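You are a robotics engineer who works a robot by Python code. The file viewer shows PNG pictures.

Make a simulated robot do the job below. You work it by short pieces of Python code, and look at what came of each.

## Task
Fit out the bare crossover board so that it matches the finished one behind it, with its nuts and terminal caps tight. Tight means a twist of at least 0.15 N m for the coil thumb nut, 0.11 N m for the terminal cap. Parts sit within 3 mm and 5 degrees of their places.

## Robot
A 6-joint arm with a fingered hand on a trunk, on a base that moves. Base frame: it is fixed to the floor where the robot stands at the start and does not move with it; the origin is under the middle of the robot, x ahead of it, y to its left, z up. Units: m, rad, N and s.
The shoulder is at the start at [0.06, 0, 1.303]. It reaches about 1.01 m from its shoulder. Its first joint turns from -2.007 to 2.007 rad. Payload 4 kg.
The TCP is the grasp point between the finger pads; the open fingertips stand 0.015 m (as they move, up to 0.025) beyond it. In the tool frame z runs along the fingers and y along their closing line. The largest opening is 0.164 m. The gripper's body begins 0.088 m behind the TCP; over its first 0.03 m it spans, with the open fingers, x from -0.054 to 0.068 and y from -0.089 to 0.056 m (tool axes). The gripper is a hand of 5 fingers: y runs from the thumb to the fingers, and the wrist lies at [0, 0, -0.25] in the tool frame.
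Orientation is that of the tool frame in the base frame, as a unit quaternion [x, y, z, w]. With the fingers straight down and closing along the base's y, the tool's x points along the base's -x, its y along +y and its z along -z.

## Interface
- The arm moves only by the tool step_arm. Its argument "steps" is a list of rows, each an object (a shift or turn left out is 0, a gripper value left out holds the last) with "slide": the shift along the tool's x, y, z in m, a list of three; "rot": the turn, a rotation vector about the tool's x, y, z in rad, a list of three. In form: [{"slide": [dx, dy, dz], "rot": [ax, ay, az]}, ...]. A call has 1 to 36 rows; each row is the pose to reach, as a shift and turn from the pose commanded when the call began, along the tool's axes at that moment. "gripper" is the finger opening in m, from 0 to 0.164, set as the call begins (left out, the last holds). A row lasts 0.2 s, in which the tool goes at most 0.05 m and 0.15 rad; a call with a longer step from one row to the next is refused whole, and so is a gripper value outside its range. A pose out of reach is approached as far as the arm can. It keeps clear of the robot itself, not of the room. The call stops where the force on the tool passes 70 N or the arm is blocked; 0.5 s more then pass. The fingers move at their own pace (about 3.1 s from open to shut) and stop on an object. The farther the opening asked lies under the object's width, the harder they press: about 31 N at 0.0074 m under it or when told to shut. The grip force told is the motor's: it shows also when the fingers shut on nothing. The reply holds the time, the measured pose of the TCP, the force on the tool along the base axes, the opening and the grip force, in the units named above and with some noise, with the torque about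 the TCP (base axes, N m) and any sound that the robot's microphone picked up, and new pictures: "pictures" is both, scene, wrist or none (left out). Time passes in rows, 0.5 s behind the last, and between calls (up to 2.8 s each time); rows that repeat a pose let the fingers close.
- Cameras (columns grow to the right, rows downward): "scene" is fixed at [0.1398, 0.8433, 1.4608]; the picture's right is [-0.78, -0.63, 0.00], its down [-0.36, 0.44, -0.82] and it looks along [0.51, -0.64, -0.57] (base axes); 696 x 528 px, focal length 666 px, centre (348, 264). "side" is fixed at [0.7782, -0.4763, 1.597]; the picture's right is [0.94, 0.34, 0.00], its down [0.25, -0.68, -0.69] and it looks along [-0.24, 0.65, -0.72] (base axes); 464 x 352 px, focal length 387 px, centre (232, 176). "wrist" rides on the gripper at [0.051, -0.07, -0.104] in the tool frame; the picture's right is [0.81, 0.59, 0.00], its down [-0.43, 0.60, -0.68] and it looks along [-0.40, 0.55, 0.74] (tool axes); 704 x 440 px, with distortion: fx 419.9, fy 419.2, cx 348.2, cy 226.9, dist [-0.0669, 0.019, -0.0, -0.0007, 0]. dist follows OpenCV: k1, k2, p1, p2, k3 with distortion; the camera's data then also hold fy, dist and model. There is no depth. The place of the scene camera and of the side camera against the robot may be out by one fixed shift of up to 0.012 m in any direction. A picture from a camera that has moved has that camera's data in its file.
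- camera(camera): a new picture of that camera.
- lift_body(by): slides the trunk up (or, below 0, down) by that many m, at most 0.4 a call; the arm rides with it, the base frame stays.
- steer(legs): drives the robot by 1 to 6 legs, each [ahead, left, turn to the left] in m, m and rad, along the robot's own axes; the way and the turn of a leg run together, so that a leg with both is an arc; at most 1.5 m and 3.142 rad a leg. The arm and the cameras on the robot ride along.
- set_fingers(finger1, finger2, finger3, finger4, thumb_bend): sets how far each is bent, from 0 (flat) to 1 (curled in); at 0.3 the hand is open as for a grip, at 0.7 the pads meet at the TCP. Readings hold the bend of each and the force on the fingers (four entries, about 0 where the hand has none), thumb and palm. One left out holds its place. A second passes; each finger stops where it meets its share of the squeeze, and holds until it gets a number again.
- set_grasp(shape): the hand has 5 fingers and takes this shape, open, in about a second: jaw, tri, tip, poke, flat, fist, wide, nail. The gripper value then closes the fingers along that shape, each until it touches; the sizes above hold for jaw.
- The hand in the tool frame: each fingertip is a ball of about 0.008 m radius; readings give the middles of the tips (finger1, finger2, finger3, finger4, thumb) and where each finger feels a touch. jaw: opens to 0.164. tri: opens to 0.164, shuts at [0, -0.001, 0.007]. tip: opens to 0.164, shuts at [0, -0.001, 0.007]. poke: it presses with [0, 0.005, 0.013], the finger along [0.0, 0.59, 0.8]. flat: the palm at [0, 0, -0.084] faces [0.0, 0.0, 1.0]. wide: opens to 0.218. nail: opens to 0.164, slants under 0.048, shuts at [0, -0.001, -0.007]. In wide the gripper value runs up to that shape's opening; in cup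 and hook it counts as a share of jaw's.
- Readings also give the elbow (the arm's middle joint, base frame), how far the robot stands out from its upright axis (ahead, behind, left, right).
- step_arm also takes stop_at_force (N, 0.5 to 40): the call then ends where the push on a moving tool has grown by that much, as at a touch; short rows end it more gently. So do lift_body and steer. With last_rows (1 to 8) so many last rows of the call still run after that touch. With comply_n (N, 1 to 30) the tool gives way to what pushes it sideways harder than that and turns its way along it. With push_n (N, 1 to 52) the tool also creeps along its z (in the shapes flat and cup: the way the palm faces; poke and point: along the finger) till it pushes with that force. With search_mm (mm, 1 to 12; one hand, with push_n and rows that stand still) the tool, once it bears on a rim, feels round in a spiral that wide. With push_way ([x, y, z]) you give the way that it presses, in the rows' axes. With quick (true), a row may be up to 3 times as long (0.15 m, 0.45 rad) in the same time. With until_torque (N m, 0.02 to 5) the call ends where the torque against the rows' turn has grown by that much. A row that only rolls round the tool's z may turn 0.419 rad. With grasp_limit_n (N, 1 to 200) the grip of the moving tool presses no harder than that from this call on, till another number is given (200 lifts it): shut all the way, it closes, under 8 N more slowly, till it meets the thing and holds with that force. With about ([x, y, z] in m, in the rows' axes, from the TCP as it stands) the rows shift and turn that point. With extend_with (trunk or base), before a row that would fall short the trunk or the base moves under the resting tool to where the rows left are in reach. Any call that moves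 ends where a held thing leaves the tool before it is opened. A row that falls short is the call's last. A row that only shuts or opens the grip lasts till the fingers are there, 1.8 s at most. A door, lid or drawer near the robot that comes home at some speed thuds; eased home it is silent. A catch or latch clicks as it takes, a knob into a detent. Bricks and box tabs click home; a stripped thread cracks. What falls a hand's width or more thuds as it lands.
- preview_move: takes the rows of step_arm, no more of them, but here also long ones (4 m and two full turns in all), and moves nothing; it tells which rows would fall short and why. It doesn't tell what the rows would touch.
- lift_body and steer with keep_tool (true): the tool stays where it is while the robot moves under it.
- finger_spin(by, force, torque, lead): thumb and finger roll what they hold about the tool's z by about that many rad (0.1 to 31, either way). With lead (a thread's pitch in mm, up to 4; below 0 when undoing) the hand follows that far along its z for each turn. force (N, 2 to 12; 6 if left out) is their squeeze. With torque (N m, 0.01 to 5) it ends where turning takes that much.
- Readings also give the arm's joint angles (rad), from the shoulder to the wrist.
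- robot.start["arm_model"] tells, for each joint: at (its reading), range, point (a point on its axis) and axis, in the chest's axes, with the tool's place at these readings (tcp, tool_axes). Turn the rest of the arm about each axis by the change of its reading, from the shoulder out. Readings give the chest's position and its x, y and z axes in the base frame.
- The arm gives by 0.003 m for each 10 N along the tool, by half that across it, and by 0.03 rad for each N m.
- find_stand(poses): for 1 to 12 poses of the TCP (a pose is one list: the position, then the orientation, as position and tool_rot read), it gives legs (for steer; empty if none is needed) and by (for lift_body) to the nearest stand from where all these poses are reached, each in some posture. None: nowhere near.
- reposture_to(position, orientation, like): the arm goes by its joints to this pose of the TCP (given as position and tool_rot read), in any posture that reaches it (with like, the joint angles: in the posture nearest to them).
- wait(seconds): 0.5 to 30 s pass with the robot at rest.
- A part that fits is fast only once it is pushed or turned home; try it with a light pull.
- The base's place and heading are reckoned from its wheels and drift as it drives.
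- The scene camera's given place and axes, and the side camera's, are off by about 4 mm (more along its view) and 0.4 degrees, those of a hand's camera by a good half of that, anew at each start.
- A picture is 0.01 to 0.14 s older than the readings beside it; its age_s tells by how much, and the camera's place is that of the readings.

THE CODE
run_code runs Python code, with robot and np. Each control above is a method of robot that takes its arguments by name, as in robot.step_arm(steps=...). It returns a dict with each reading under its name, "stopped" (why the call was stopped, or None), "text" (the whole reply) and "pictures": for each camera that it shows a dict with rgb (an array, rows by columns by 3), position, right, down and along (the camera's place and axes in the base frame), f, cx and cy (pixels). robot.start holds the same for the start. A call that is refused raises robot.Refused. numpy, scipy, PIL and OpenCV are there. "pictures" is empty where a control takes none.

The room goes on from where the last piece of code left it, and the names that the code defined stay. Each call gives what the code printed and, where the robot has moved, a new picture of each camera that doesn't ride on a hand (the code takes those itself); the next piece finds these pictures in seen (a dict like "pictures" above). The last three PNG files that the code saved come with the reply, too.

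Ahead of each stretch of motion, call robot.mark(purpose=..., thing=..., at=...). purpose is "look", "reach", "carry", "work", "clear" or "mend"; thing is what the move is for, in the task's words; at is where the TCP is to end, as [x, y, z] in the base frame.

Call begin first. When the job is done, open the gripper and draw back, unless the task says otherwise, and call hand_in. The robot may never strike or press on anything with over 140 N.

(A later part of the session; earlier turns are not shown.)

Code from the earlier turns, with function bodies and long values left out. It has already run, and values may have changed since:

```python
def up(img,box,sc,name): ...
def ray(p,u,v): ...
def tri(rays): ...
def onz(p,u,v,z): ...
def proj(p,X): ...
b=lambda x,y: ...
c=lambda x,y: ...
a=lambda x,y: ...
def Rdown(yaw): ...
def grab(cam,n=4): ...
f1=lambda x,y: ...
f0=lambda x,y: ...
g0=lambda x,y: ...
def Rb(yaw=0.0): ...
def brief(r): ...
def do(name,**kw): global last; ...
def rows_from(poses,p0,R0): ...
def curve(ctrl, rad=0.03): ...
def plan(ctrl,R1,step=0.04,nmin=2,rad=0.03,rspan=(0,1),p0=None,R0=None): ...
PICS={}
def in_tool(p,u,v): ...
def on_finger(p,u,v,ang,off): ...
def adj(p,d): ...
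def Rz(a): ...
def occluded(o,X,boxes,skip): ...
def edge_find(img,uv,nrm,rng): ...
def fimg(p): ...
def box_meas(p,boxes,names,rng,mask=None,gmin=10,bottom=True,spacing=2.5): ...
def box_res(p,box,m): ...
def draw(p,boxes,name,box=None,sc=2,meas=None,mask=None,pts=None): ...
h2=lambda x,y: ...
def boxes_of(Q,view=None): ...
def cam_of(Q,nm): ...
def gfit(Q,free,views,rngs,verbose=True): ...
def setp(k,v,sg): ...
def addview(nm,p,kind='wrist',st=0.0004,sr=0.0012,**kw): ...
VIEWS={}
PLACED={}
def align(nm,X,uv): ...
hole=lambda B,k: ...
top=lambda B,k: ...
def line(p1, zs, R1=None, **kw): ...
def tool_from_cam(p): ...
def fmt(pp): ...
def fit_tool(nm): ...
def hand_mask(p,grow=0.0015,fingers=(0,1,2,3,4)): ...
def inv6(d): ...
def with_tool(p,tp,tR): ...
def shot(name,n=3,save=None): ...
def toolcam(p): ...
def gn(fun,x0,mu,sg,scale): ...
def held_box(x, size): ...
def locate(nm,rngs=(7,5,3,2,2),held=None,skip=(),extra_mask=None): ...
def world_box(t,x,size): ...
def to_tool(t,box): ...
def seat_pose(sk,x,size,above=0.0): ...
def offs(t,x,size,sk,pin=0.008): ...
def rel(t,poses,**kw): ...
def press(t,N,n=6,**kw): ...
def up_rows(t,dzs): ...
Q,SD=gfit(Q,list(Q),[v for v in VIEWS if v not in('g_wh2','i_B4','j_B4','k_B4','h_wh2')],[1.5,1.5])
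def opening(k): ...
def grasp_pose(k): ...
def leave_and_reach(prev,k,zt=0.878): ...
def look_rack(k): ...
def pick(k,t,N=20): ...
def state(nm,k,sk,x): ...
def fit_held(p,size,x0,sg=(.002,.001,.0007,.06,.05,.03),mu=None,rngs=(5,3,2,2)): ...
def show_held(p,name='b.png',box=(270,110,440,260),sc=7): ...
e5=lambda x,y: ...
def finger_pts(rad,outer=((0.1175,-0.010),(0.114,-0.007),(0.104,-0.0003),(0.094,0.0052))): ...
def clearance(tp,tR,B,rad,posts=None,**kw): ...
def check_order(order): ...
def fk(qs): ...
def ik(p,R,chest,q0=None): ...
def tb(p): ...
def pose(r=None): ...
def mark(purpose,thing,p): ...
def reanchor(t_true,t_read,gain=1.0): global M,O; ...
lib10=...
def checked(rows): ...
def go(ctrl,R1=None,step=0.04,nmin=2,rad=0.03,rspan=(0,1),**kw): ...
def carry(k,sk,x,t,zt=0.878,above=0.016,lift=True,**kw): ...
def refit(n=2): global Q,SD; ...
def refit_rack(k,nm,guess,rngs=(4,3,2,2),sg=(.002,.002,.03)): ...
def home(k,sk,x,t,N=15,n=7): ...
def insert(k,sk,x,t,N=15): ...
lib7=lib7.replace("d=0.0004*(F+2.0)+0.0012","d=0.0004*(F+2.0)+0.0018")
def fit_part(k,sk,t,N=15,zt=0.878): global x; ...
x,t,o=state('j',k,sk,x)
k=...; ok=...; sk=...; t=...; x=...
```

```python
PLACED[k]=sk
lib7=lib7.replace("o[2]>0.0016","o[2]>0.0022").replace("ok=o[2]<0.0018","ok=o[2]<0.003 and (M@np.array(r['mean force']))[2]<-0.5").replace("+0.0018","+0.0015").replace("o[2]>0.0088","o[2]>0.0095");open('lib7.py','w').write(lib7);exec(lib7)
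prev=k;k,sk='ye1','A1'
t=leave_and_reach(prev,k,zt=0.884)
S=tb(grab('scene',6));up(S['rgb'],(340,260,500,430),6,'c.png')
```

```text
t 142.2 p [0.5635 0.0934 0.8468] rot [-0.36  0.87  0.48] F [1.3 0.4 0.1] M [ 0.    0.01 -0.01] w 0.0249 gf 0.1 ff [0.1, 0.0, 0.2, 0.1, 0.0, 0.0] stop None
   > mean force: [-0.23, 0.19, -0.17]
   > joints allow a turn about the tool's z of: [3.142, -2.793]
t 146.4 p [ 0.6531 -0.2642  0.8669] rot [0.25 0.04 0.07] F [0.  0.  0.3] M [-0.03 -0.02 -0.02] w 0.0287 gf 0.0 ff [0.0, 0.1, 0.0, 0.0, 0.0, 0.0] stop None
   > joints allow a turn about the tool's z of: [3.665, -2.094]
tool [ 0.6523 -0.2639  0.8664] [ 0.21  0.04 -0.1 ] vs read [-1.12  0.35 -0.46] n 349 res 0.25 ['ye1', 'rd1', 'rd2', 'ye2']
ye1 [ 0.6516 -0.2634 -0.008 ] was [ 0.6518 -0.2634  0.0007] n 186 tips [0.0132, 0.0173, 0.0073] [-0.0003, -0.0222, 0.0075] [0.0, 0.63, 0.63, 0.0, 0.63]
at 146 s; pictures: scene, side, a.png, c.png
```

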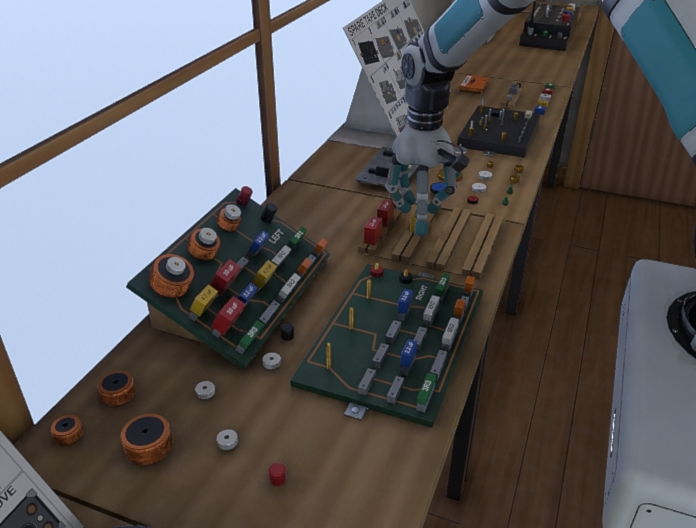

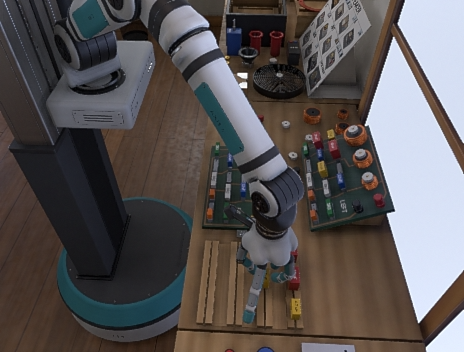

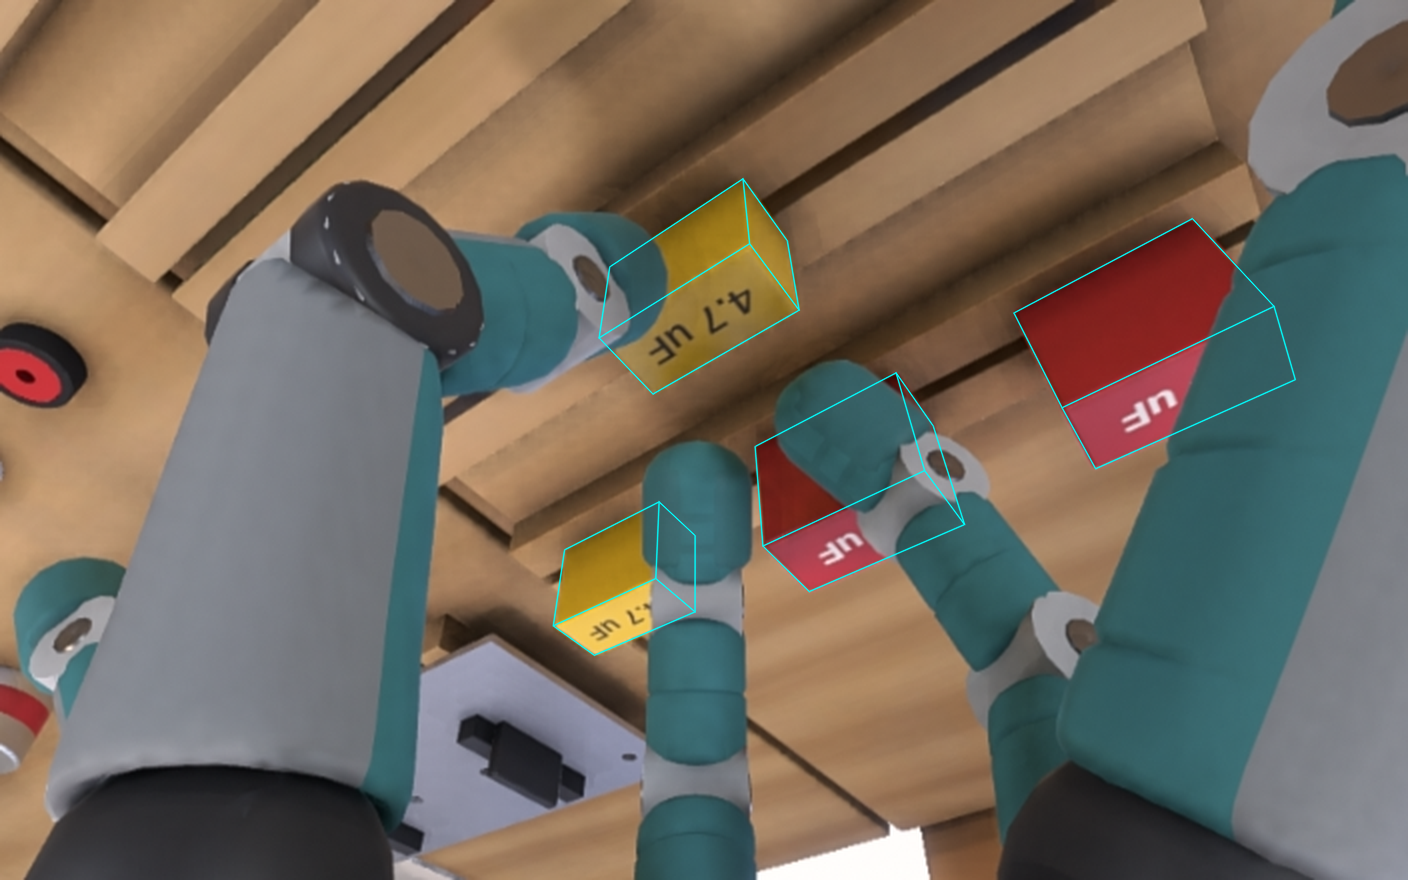

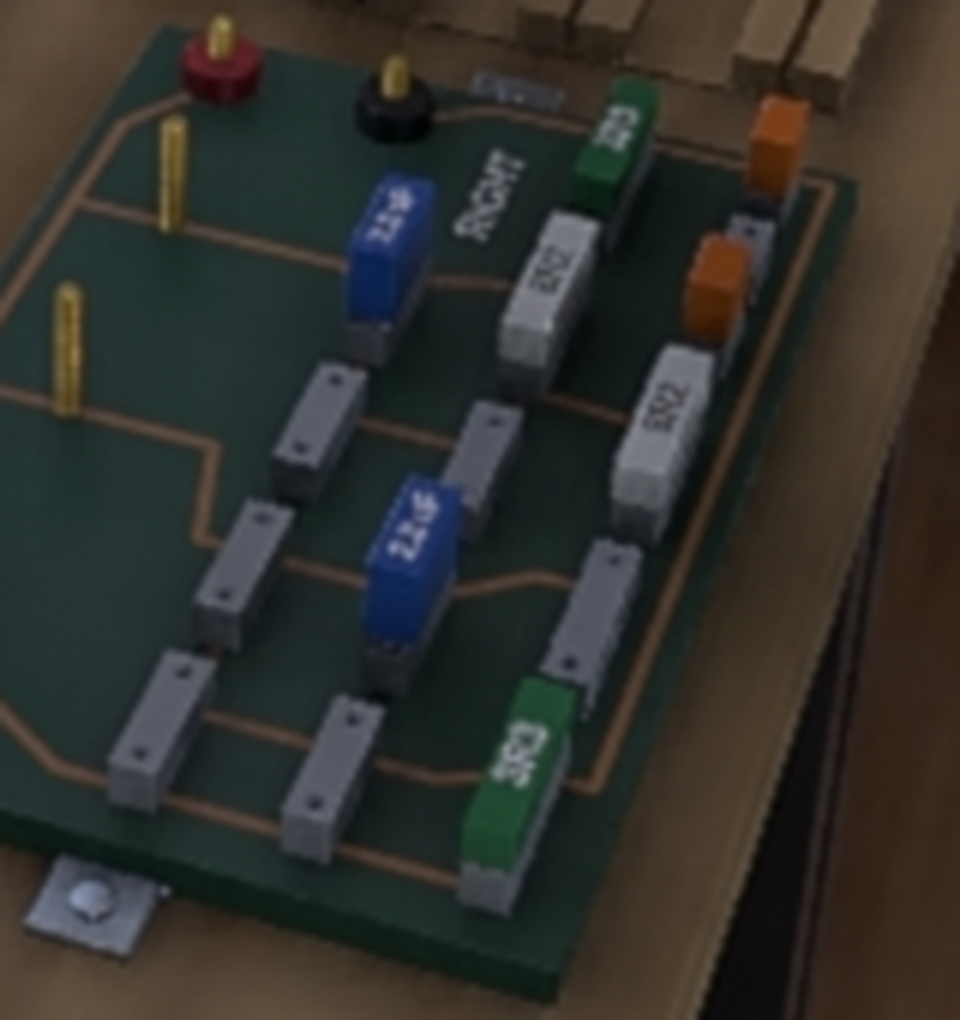

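```python
t,ok=fit_part(k,sk,t,zt=0.896);print(ok)
if ok:
    prev=k;k,sk='ye2','B3'
    Q['p_ye2'][2]=-0.004
    t=leave_and_reach(prev,k,zt=0.888)
```

```text
t 147.9 p [ 0.653  -0.2634  0.8421] rot [ 0.41  0.02 -0.51] F [ 0.1 -0.3  0.3] M [0. 0. 0.] w 0.0287 gf 0.0 ff [0.0, 0.0, 0.0, 0.1, 0.0, 0.0] stop None
   > joints allow a turn about the tool's z of: [3.665, -2.094]
t 149.0 p [ 0.6531 -0.2634  0.8419] rot [ 0.32 -0.05 -0.51] F [-0.3 -0.3 -0.7] M [-0.01  0.    0.  ] w 0.0178 gf 14.9 ff [0.0, 5.3, 5.3, 0.0, 10.6, 0.0] stop None
   > mean force: [0.01, -0.07, 0.2]
   > touch: [-, [0.0086, 0.0062, 0.0059], [-0.0078, 0.0074, 0.0059], -, [-0.0006, -0.0096, 0.006]]
   > joints allow a turn about the tool's z of: [3.665, -2.094]
[0.08, 0.67, 0.67, 0.0, 0.66] [[0.1099, -0.0365, -0.0081], [0.0076, 0.0128, 0.0052], [-0.0086, 0.0131, 0.0062], [-0.1112, -0.0364, -0.0087], [0.0003, -0.0149, 0.006]]
held [-1.03 -1.96 13.37] [-0.03  0.28 -0.08] sd [0.09 0.17 0.27] [0.33 0.21 0.25] n 155 res 0.18
tool [ 0.6533 -0.2626  0.8423] [ 0.31 -0.08 -0.61] vs read [-0.86 -0.21  0.54] n 211 res 0.21 ['rd1', 'rd2', 'ye2']
t 153.9 p [0.6028 0.1465 0.8633] rot [-0.23  0.12 -0.09] F [-0.2 -0.3  0.2] M [-0.02  0.04  0.03] w 0.0167 gf 15.0 ff [0.1, 8.0, 8.2, 0.1, 16.3, 0.0] stop None
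   > touch: [-, [0.0088, 0.0062, 0.0064], [-0.0078, 0.0067, 0.0062], -, [0.0, -0.0108, 0.007]]
   > joints allow a turn about the tool's z of: [2.967, -2.967]
[0.27, 0.67, 0.68, 0.18, 0.66]
held [-0.61 -2.68 13.02] [-1.22  1.   -0.3 ] sd [0.08 0.13 0.17] [0.45 0.25 0.21] n 140 res 0.2
tool [0.6019 0.1475 0.8637] [-0.17  0.21 -0.15] vs read [-1.37 -0.02  0.41] n 567 res 0.2 ['A1', 'B1', 'B2', 'B3', 'B4', 'C2', 'C3', 'wh2', 'gr2', 'wh1', 'bl2']
bottom-socket [-0.52 -0.9  13.36] pins [[-0.48, -0.78, 5.56], [-0.28, -0.78, 5.16]] rot [ 0.83 -1.02  0.42]
t 155.6 p [0.6026 0.1491 0.8557] rot [-0.79  1.27 -0.67] F [-0.9 -0.6 -0.5] M [-0.03  0.03  0.02] w 0.0165 gf 14.9 ff [0.0, 8.2, 8.0, 0.1, 16.8, 0.0] stop stopped in row 6: the force on the tool changed by as much as was asked; the commanded pose now lies on the row's line, as far along as the tool got
   > touch: [-, [0.008, 0.0058, 0.0062], [-0.0086, 0.0058, 0.0061], -, [0.0003, -0.0103, 0.0064]]
   > joints allow a turn about the tool's z of: [2.967, -2.967]
   > stopped in row 6: the force on the tool changed by as much as was asked; the commanded pose now lies on the row's line, as far along as the tool got
held [-0.6  -3.   12.91] [-2.26  1.02 -0.14] sd [0.08 0.12 0.17] [0.33 0.23 0.23] n 145 res 0.18
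tool [0.6026 0.1487 0.8566] [-0.67  1.23 -0.69] vs read [-0.36 -0.15 -0.34] n 560 res 0.2 ['A1', 'B1', 'B2', 'B3', 'B4', 'C1', 'C2', 'C3', 'wh2', 'gr2', 'wh1', 'bl2']
bottom-socket [-0.35  0.12  6.46] pins [[-0.14, 0.17, -1.45], [-0.28, 0.17, -1.62]] rot [ 0.34 -1.04 -0.29]
t 157.2 p [0.6028 0.1488 0.8493] rot [-0.75  1.02 -0.67] F [-1.2 -1.  12. ] M [-0.03  0.05  0.  ] w 0.0179 gf 15.0 ff [0.1, 8.9, 9.2, 0.0, 20.1, 0.1] stop None
   > mean force: [-1.01, -0.23, 8.36]
   > touch: [-, [0.009, 0.0054, 0.0062], [-0.0092, 0.006, 0.0059], -, [0.0, -0.0108, 0.0057]]
   > joints allow a turn about the tool's z of: [2.967, -2.967]
   > heard: snap
held [-0.74 -3.11 11.88] [0.89 2.01 0.06] sd [0.07 0.12 0.16] [0.43 0.21 0.22] n 145 res 0.15
tool [0.6034 0.1486 0.8499] [-0.72  1.1  -0.69] vs read [-0.52 -0.33  0.21] n 627 res 0.18 ['A1', 'A2', 'B1', 'B2', 'B3', 'B4', 'C1', 'C2', 'C3', 'wh2', 'gr2', 'wh1', 'bl2']
bottom-socket [-0.25  0.08  0.73] pins [[-0.39, 0.26, -6.96], [-0.65, 0.27, -7.57]] rot [ 1.31  1.97 -0.52]
t 158.2 p [0.6035 0.1488 0.8511] rot [-0.72  1.18 -0.76] F [-1.9 -1.8 -1.1] M [-0.    0.02  0.01] w 0.0165 gf 14.9 ff [0.0, 7.5, 8.1, 0.0, 16.3, 0.0] stop None
   > mean force: [-0.33, -0.88, -1.02]
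   > touch: [-, [0.0094, 0.0062, 0.0057], [-0.0085, 0.0067, 0.0065], -, [-0.0007, -0.0105, 0.0063]]
   > joints allow a turn about the tool's z of: [2.967, -2.967]
held [-0.72 -3.16 13.  ] [0.55 2.17 0.26] sd [0.07 0.13 0.16] [0.5  0.22 0.22] n 142 res 0.13
tool [0.6033 0.1487 0.8511] [-0.7   1.24 -0.68] vs read [-0.05 -0.14 -0.56] n 611 res 0.17 ['A1', 'A2', 'B1', 'B2', 'B3', 'B4', 'C1', 'C2', 'C3', 'wh2', 'gr2', 'wh1', 'bl2']
bottom-socket [-0.47  0.19  0.91] pins [[-0.54, 0.39, -6.74], [-0.89, 0.41, -7.43]] rot [ 1.47  1.77 -0.71]
True
t 160.3 p [0.6033 0.1508 0.8516] rot [-0.81  1.11 -0.67] F [ 0.4  0.4 -0.8] M [-0.01 -0.01 -0.01] w 0.0306 gf 0.0 ff [0.0, 0.0, 0.0, 0.1, 0.1, 0.0] stop None
   > mean force: [-0.13, -0.17, 0.09]
   > joints allow a turn about the tool's z of: [2.967, -2.967]
t 165.7 p [ 0.7148 -0.3318  0.8636] rot [ 0.23 -0.12 -0.09] F [-0.9 -0.3 -0.4] M [-0.02  0.02  0.03] w 0.0309 gf 0.0 ff [0.1, 0.1, 0.0, 0.0, 0.1, 0.1] stop None
   > joints allow a turn about the tool's z of: [3.665, -2.094]
tool [ 0.7145 -0.3321  0.8638] [ 0.19 -0.1   0.01] vs read [-1.12  0.44 -0.05] n 288 res 0.27 ['rd2', 'ye2']
ye2 [ 0.713  -0.3314 -0.0055] was [ 0.7132 -0.3316 -0.004 ] n 204 tips [0.0131, 0.0185, 0.0052] [-0.0004, -0.0225, 0.0063] [0.0, 0.63, 0.63, 0.0, 0.62]
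at 166 s; pictures: scene, side, b.png, a.png
```

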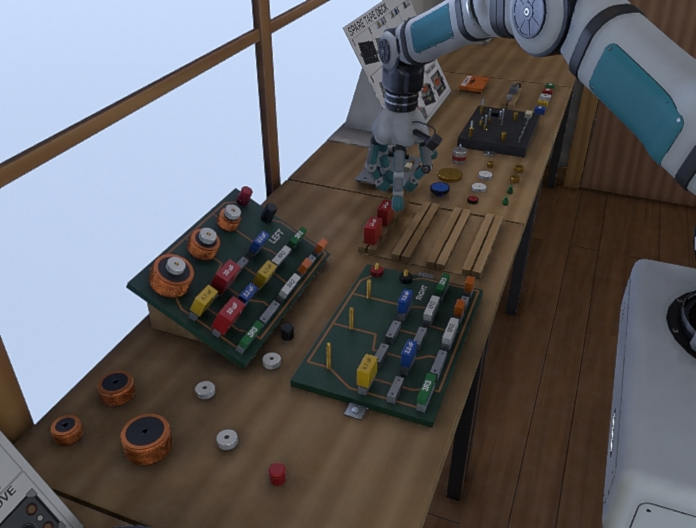

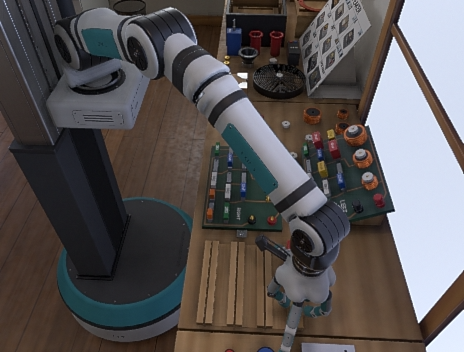

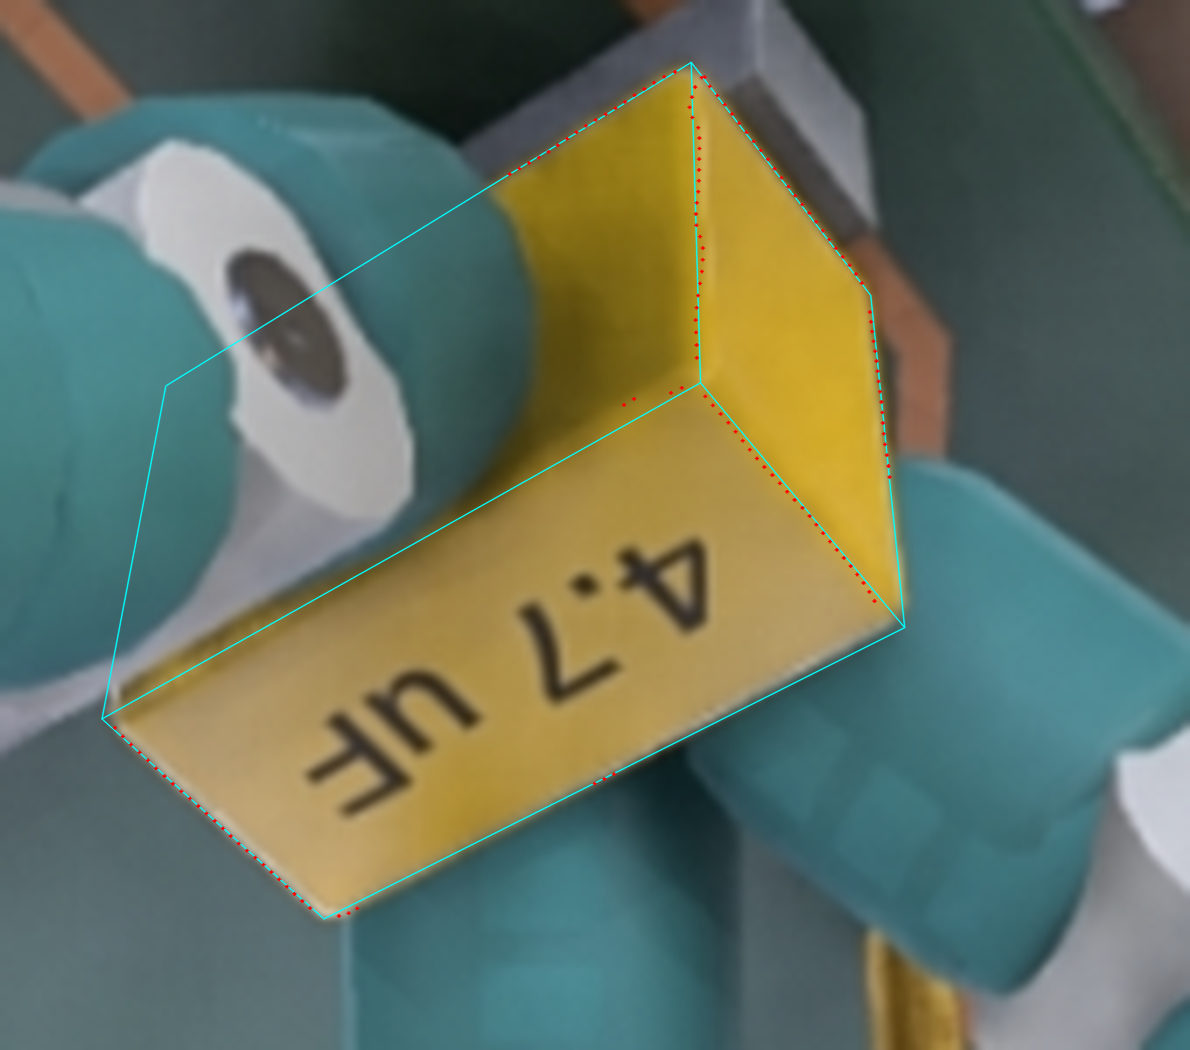

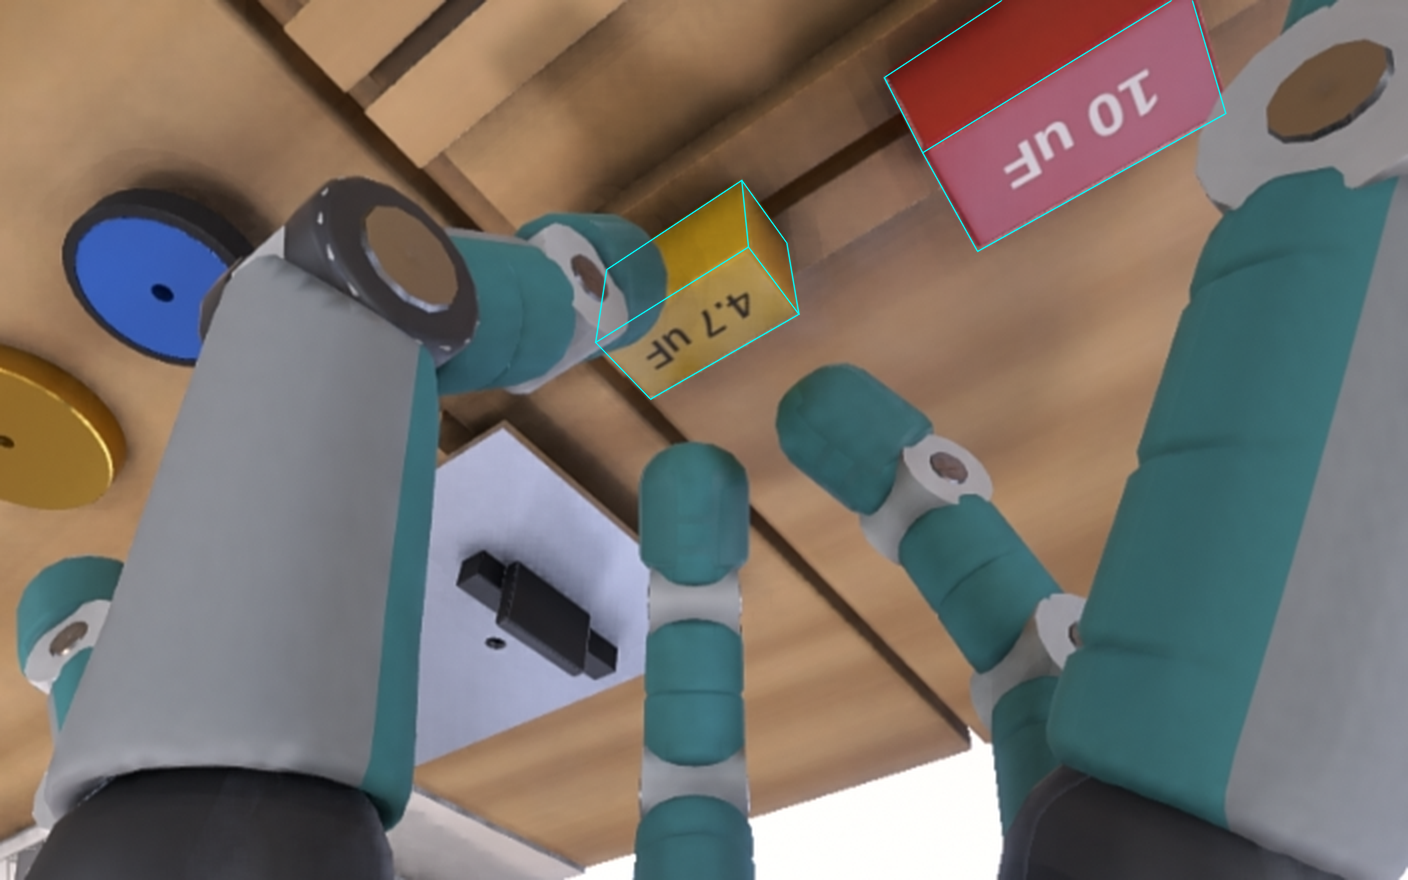

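```python
lib10=lib10.replace("above=0.016","above=0.0175");open('lib10.py','w').write(lib10);exec(lib10)
lib7=lib7.replace("+0.0015","+0.0018");open('lib7.py','w').write(lib7);exec(lib7)
t,ok=fit_part(k,sk,t,zt=0.897);print(ok)
if ok:
    prev=k;k,sk='rd1','A2'
    t=leave_and_reach(prev,k,zt=0.888)
```

```text
t 167.3 p [ 0.7169 -0.3326  0.8424] rot [ 0.02  0.16 -0.41] F [ 0.3  0.  -0.6] M [-0.02  0.01  0.02] w 0.0309 gf 0.1 ff [0.1, 0.1, 0.0, 0.1, 0.0, 0.0] stop None
   > joints allow a turn about the tool's z of: [3.665, -2.094]
t 169.0 p [ 0.7168 -0.3324  0.8423] rot [ 0.02  0.16 -0.41] F [ 0.3 -0.8  0.4] M [-0.01 -0.01  0.  ] w 0.0173 gf 15.3 ff [0.0, 6.3, 7.8, 0.0, 14.0, 0.0] stop None
   > mean force: [-0.05, 0.02, 0.31]
   > touch: [-, [0.0084, 0.0071, 0.0057], [-0.0079, 0.0067, 0.0059], -, [-0.0003, -0.0099, 0.0058]]
   > joints allow a turn about the tool's z of: [3.665, -2.094]
[0.16, 0.67, 0.67, 0.16, 0.66] [[0.1015, -0.0329, -0.001], [0.0086, 0.0124, 0.0058], [-0.0075, 0.0117, 0.0055], [-0.1012, -0.0333, -0.0009], [0.0001, -0.0159, 0.0057]]
held [ 0.54 -2.01 13.67] [-0.59  0.43  0.63] sd [0.11 0.15 0.23] [0.26 0.24 0.31] n 150 res 0.12
tool [ 0.7146 -0.3315  0.8426] [ 0.    0.08 -0.39] vs read [-2.13  0.38  0.5 ] n 181 res 0.57 ['rd2']
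t 173.9 p [0.5632 0.0383 0.8662] rot [-0.25  0.53 -0.09] F [ 0.2  0.9 -0.4] M [ 0.01 -0.    0.01] w 0.0167 gf 14.8 ff [0.0, 7.6, 8.5, 0.0, 16.1, 0.0] stop None
   > touch: [-, [0.0082, 0.0057, 0.0057], [-0.008, 0.0054, 0.006], -, [0.0005, -0.0112, 0.0062]]
   > joints allow a turn about the tool's z of: [3.316, -2.618]
[0.17, 0.68, 0.67, 0.23, 0.66]
held [ 0.76 -3.05 12.82] [-1.56  1.23  0.98] sd [0.07 0.11 0.16] [0.24 0.21 0.24] n 168 res 0.17
tool [0.564  0.038  0.8669] [-0.13  0.29 -0.02] vs read [ 0.24 -0.42  0.19] n 955 res 0.2 ['A1', 'A2', 'A3', 'A4', 'B2', 'B3', 'C2', 'C3', 'C4', 'C5', 'C6', 'rd1', 'wh1', 'or1', 'or2', 'bl1', 'bl2', 'ye1']
bottom-socket [ 1.71  0.57 16.73] pins [[2.06, 0.72, 9.0], [1.71, 0.73, 8.47]] rot [ 1.09 -1.27 -0.75]
t 175.6 p [0.5619 0.0369 0.8593] rot [-0.74  1.59  0.89] F [-1.3  1.  -0.2] M [ 0.01  0.05 -0.01] w 0.0168 gf 14.5 ff [0.0, 7.4, 8.6, 0.0, 16.0, 0.0] stop stopped in row 6: the force on the tool changed by as much as was asked; the commanded pose now lies on the row's line, as far along as the tool got
   > touch: [-, [0.0077, 0.0063, 0.0062], [-0.0089, 0.006, 0.0064], -, [-0.0001, -0.0113, 0.0062]]
   > joints allow a turn about the tool's z of: [3.316, -2.618]
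   > stopped in row 6: the force on the tool changed by as much as was asked; the commanded pose now lies on the row's line, as far along as the tool got
held [ 0.79 -3.36 12.87] [-1.55  1.55  1.31] sd [0.07 0.11 0.16] [0.26 0.21 0.23] n 165 res 0.13
tool [0.563  0.0374 0.859 ] [-0.61  1.58  0.95] vs read [ 0.95 -0.54 -0.45] n 943 res 0.2 ['A1', 'A2', 'A3', 'A4', 'B1', 'B2', 'B3', 'C2', 'C3', 'C4', 'C5', 'C6', 'rd1', 'wh2', 'wh1', 'or1', 'or2', 'bl1', 'bl2']
bottom-socket [-0.19 -0.23  8.91] pins [[-0.17, -0.1, 1.13], [-0.22, -0.09, 0.68]] rot [ 0.93  0.04 -0.12]
t 177.4 p [0.5629 0.0371 0.8491] rot [-0.83  1.52  0.89] F [-0.8  0.7 12. ] M [-0.    0.05 -0.03] w 0.0174 gf 15.2 ff [0.0, 8.5, 10.0, 0.0, 19.5, 0.1] stop None
   > mean force: [-0.45, 0.63, 7.96]
   > touch: [-, [0.008, 0.0068, 0.0042], [-0.0077, 0.006, 0.0058], -, [-0.0002, -0.011, 0.0062]]
   > joints allow a turn about the tool's z of: [3.316, -2.618]
   > heard: snap
held [ 0.8  -3.46 11.84] [-1.17  1.69  1.08] sd [0.07 0.11 0.16] [0.25 0.21 0.23] n 171 res 0.16
tool [0.5631 0.0375 0.8497] [-0.68  1.51  0.89] vs read [-0.07  0.32  0.41] n 969 res 0.23 ['A1', 'A2', 'A3', 'A4', 'B1', 'B2', 'B3', 'C2', 'C3', 'C4', 'C5', 'C6', 'rd1', 'wh2', 'wh1', 'or1', 'or2', 'bl1', 'bl2']
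bottom-socket [-0.14 -0.06  0.64] pins [[-0.2, 0.07, -7.12], [-0.17, 0.08, -7.6]] rot [1.01 0.34 0.05]
t 178.2 p [0.5636 0.0379 0.8527] rot [-0.65  1.66  0.89] F [ 0.6  1.7 -5.5] M [0.05 0.   0.02] w 0.0171 gf 14.7 ff [0.1, 6.8, 8.0, 0.0, 14.5, 0.1] stop None
   > mean force: [-0.14, 1.11, -5.49]
   > touch: [-, [0.0089, 0.0058, 0.0054], [-0.0099, 0.0062, 0.006], -, [-0.0002, -0.0113, 0.0054]]
   > joints allow a turn about the tool's z of: [3.316, -2.618]
held [ 1.04 -3.32 13.21] [-1.61  2.06  1.25] sd [0.07 0.12 0.17] [0.27 0.21 0.25] n 164 res 0.24
tool [0.5628 0.0371 0.8515] [-0.58  1.61  0.92] vs read [-0.64 -0.75 -0.72] n 953 res 0.2 ['A1', 'A2', 'A3', 'A4', 'B1', 'B2', 'B3', 'C2', 'C3', 'C4', 'C5', 'C6', 'rd1', 'wh2', 'wh1', 'or1', 'or2', 'bl1', 'bl2']
bottom-socket [-0.29 -0.1   1.1 ] pins [[-0.27, 0.1, -6.54], [-0.31, 0.11, -7.25]] rot [ 1.47  0.   -0.09]
True
t 180.6 p [0.5635 0.0378 0.8527] rot [-0.74  1.59  0.89] F [-0.4  0.2  0.1] M [0.   0.   0.03] w 0.0273 gf 0.1 ff [0.1, 0.0, 0.0, 0.0, 0.0, 0.0] stop None
   > mean force: [-0.06, 0.15, -0.31]
   > joints allow a turn about the tool's z of: [3.316, -2.618]
t 184.1 p [ 0.715  -0.1973  0.8716] rot [-0.07  0.09  0.16] F [-0.   0.3  0.6] M [-0.01  0.04  0.02] w 0.0316 gf 0.0 ff [0.0, 0.0, 0.0, 0.0, 0.0, 0.0] stop None
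   > joints allow a turn about the tool's z of: [3.491, -2.269]
tool [ 0.7145 -0.1975  0.8712] [-0.02  0.1   0.13] vs read [-0.36 -0.16 -0.56] n 191 res 0.16 ['rd1', 'rd2']
rd1 [ 0.7139 -0.1958 -0.0025] was [ 0.7139 -0.1958  0.0055] n 265 tips [0.0144, 0.019, 0.0056] [0.0001, -0.0243, 0.0071] [0.0, 0.62, 0.62, 0.0, 0.63]
at 184 s; pictures: scene, side, b.png, a.png
```

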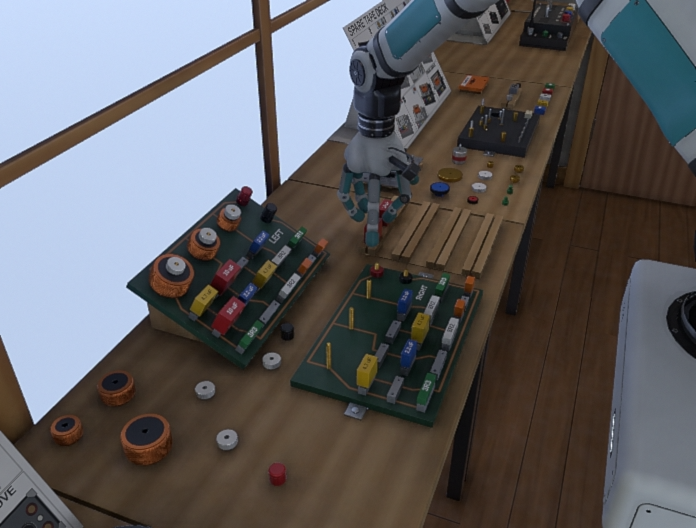

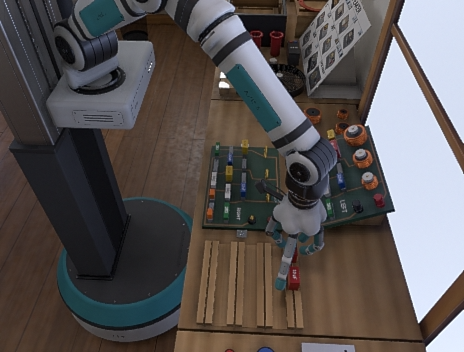

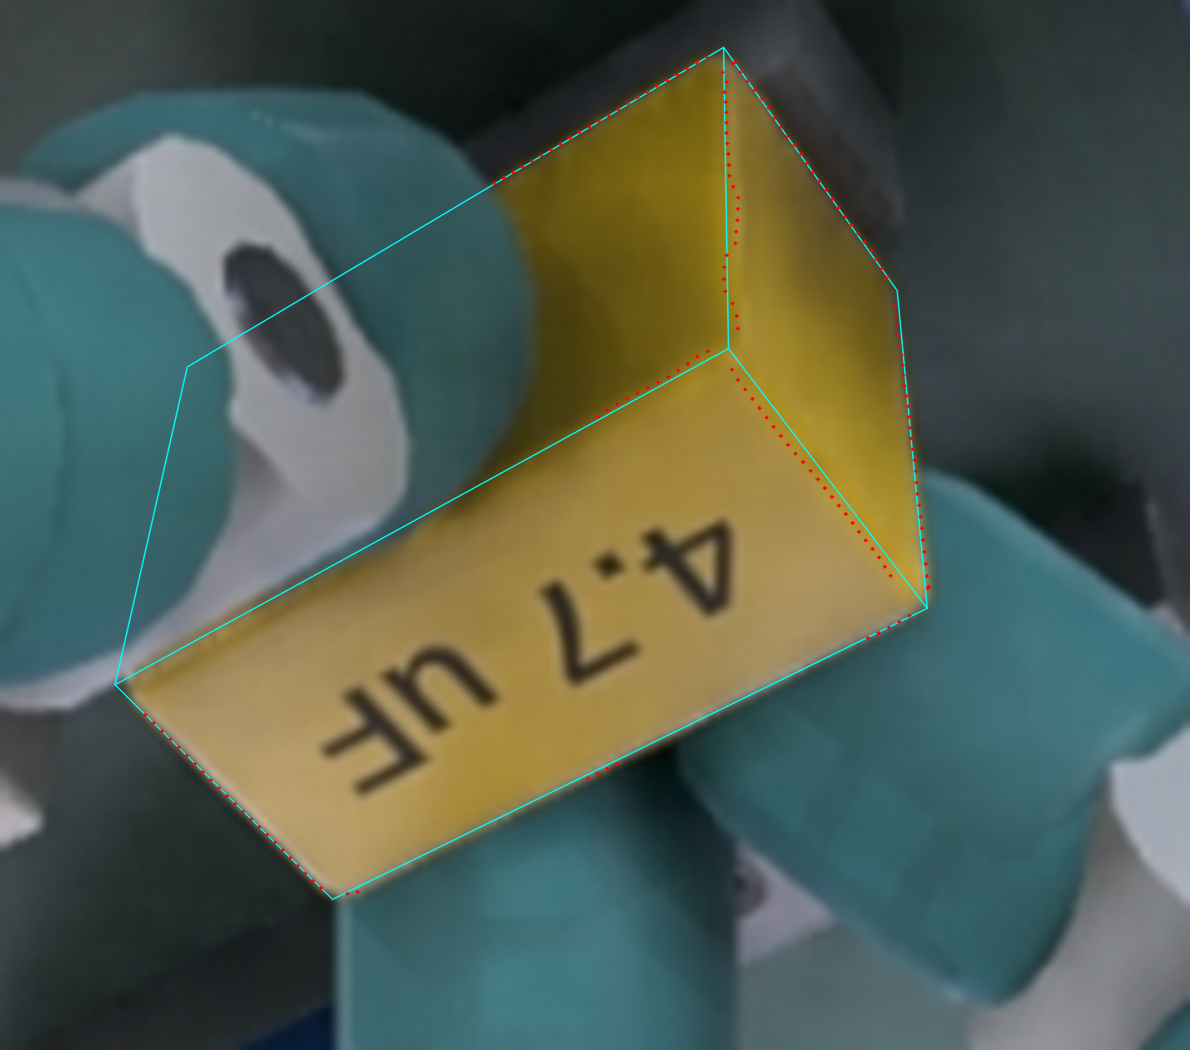

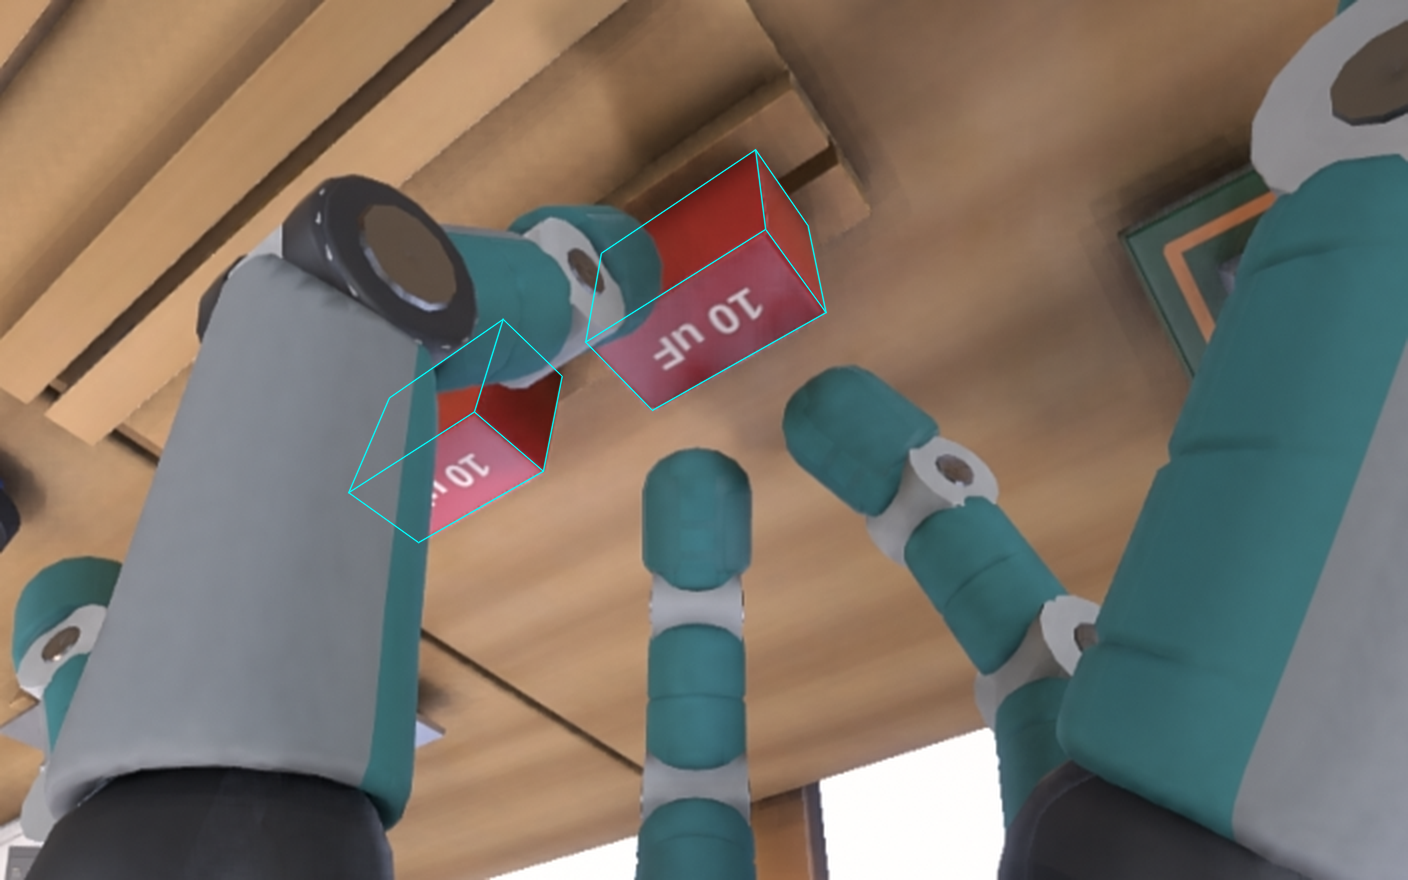

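```python
lib7=lib7.replace("+0.0018","+0.0016");open('lib7.py','w').write(lib7);exec(lib7)
t,ok=fit_part(k,sk,t,zt=0.906);print(ok)
if ok:
    prev=k;k,sk='rd2','B1'
    t=leave_and_reach(prev,k,zt=0.892)
```

```text
t 185.8 p [ 0.7162 -0.1956  0.849 ] rot [-0.07  0.09  0.16] F [ 0.2  0.6 -0.6] M [ 0.01  0.03 -0.02] w 0.0316 gf 0.0 ff [0.1, 0.1, 0.1, 0.0, 0.0, 0.0] stop None
   > joints allow a turn about the tool's z of: [3.491, -2.269]
t 187.1 p [ 0.7158 -0.1955  0.8487] rot [-0.07  0.09  0.16] F [ 0.7 -0.4 -1. ] M [-0.02 -0.    0.01] w 0.0207 gf 15.5 ff [0.1, 7.0, 6.9, 0.0, 13.9, 0.0] stop None
   > mean force: [-0.27, 0.26, 0.21]
   > touch: [-, [0.0103, 0.0104, 0.0065], [-0.0094, 0.0098, 0.0058], -, [-0.0006, -0.0113, 0.0051]]
   > joints allow a turn about the tool's z of: [3.491, -2.269]
[0.14, 0.65, 0.65, 0.13, 0.65] [[0.1036, -0.0343, -0.0038], [0.01, 0.015, 0.0057], [-0.0096, 0.0152, 0.0057], [-0.1055, -0.0342, -0.0037], [-0.0008, -0.0157, 0.0065]]
held [-1.1  -1.44 17.12] [0.83 0.89 0.13] sd [0.08 0.14 0.2 ] [0.32 0.15 0.19] n 210 res 0.11
tool [ 0.7159 -0.1949  0.8494] [-0.1   0.02  0.12] vs read [-0.01  0.11 -0.1 ] n 24 res 0.11 ['rd2']
t 191.4 p [0.6023 0.0941 0.8763] rot [-0.33 -0.52 -0.41] F [-0.3  0.7 -0.2] M [-0.01  0.   -0.01] w 0.0207 gf 14.8 ff [0.0, 8.0, 7.8, 0.1, 15.8, 0.0] stop None
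   > touch: [-, [0.0096, 0.0084, 0.0064], [-0.0094, 0.0092, 0.0062], -, [-0.0002, -0.0115, 0.006]]
   > joints allow a turn about the tool's z of: [3.142, -2.793]
[0.27, 0.66, 0.66, 0.27, 0.65]
held [-1.   -1.98 16.43] [0.49 0.7  0.37] sd [0.06 0.1  0.14] [0.25 0.13 0.16] n 218 res 0.2
tool [0.603  0.0942 0.8759] [-0.38 -0.43 -0.48] vs read [ 0.25 -0.08 -1.12] n 886 res 0.32 ['A1', 'A2', 'B2', 'B3', 'B4', 'B5', 'C2', 'C3', 'C4', 'wh2', 'gr1', 'wh1', 'or1', 'bl2', 'ye1', 'ye2']
bottom-socket [ 1.52  0.26 18.7 ] pins [[1.66, 0.3, 10.77], [1.38, 0.31, 10.62]] rot [ 0.32  0.05 -0.58]
t 193.0 p [0.6014 0.0944 0.8657] rot [-0.14 -0.39  0.16] F [-0.6 -0.1 -0.6] M [ 0.01  0.04 -0.02] w 0.0206 gf 14.9 ff [0.1, 8.5, 7.7, 0.1, 16.7, 0.1] stop stopped in row 6: the force on the tool changed by as much as was asked; the commanded pose now lies on the row's line, as far along as the tool got
   > touch: [-, [0.0101, 0.0091, 0.0064], [-0.0099, 0.0092, 0.0058], -, [-0.0001, -0.0121, 0.0066]]
   > joints allow a turn about the tool's z of: [3.142, -2.793]
   > stopped in row 6: the force on the tool changed by as much as was asked; the commanded pose now lies on the row's line, as far along as the tool got
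held [-0.88 -2.34 16.34] [0.76 1.01 0.65] sd [0.06 0.11 0.14] [0.29 0.14 0.16] n 215 res 0.16
tool [0.6011 0.0943 0.8654] [-0.33 -0.24  0.01] vs read [-0.89 -0.39 -0.45] n 853 res 0.32 ['A1', 'A2', 'B1', 'B2', 'B3', 'B4', 'B5', 'C2', 'C3', 'C4', 'wh2', 'gr1', 'wh1', 'or1', 'bl2', 'ye1', 'ye2']
bottom-socket [-0.95  0.51  8.31] pins [[-0.93, 0.6, 0.47], [-1.11, 0.6, 0.14]] rot [ 0.69  0.52 -0.38]
t 194.6 p [0.6018 0.0945 0.8575] rot [-0.3  -0.36  0.07] F [-1.5 -0.2 13.4] M [-0.03  0.11 -0.02] w 0.0207 gf 15.2 ff [0.0, 9.6, 8.8, 0.0, 19.9, 0.1] stop None
   > mean force: [-0.92, -0.46, 7.27]
   > touch: [-, [0.0096, 0.0083, 0.0051], [-0.0094, 0.0087, 0.0065], -, [-0.0003, -0.0127, 0.0065]]
   > joints allow a turn about the tool's z of: [3.142, -2.793]
   > heard: snap
held [-0.95 -2.66 15.43] [2.2  1.28 0.6 ] sd [0.07 0.11 0.14] [0.29 0.14 0.17] n 214 res 0.18
tool [0.6018 0.0943 0.857 ] [-0.3  -0.35  0.02] vs read [ 0.1  -0.53 -0.63] n 841 res 0.33 ['A1', 'A2', 'A3', 'B1', 'B2', 'B3', 'B4', 'B5', 'C2', 'C3', 'wh2', 'gr1', 'wh1', 'bl2', 'ye1', 'ye2']
bottom-socket [-0.89  0.53  0.75] pins [[-1.06, 0.66, -7.01], [-1.22, 0.67, -7.47]] rot [ 0.99  1.85 -0.32]
t 195.5 p [0.6017 0.0952 0.8599] rot [-0.3  -0.36  0.07] F [-0.3  0.3 -5.5] M [ 0.01 -0.01  0.  ] w 0.0208 gf 14.8 ff [0.0, 8.0, 7.6, 0.0, 15.4, 0.0] stop None
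   > mean force: [0.4, 0.17, -4.6]
   > touch: [-, [0.0109, 0.009, 0.0054], [-0.0091, 0.009, 0.0058], -, [-0.0002, -0.0126, 0.0064]]
   > joints allow a turn about the tool's z of: [3.142, -2.793]
held [-0.79 -2.59 16.65] [1.39 1.25 0.76] sd [0.07 0.11 0.14] [0.28 0.15 0.17] n 213 res 0.18
tool [0.6013 0.0942 0.8584] [-0.26 -0.23  0.02] vs read [-0.67 -0.51 -1.27] n 816 res 0.33 ['A1', 'A2', 'B1', 'B2', 'B3', 'B4', 'B5', 'C2', 'C3', 'wh2', 'gr1', 'wh1', 'bl2', 'ye1', 'ye2']
bottom-socket [-1.15  0.61  1.03] pins [[-1.2, 0.75, -6.73], [-1.43, 0.75, -7.2]] rot [ 1.    1.16 -0.48]
True
t 197.8 p [0.6018 0.0952 0.8598] rot [-0.3  -0.36  0.07] F [0.4 0.2 0.6] M [-0.03  0.01 -0.01] w 0.032 gf 0.0 ff [0.1, 0.0, 0.1, 0.0, 0.0, 0.1] stop None
   > mean force: [0.19, -0.18, -0.38]
   > joints allow a turn about the tool's z of: [3.142, -2.793]
t 202.4 p [ 0.7157 -0.2649  0.8715] rot [ 0.2  -0.28 -0.  ] F [0.5 0.4 0.4] M [ 0.01 -0.04 -0.03] w 0.0319 gf 0.1 ff [0.1, 0.1, 0.0, 0.0, 0.0, 0.1] stop None
   > joints allow a turn about the tool's z of: [3.665, -2.269]
tool [ 0.7151 -0.2648  0.8707] [ 0.09 -0.26  0.08] vs read [-1.2   0.04 -0.73] n 147 res 0.1 ['rd2']
rd2 [ 0.7136 -0.2638 -0.005 ] was [ 0.7136 -0.2638 -0.0004] n 259 tips [0.0128, 0.0186, 0.0063] [-0.0005, -0.0238, 0.0075] [0.0, 0.62, 0.62, 0.0, 0.62]
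at 202 s; pictures: scene, side, b.png, a.png
```

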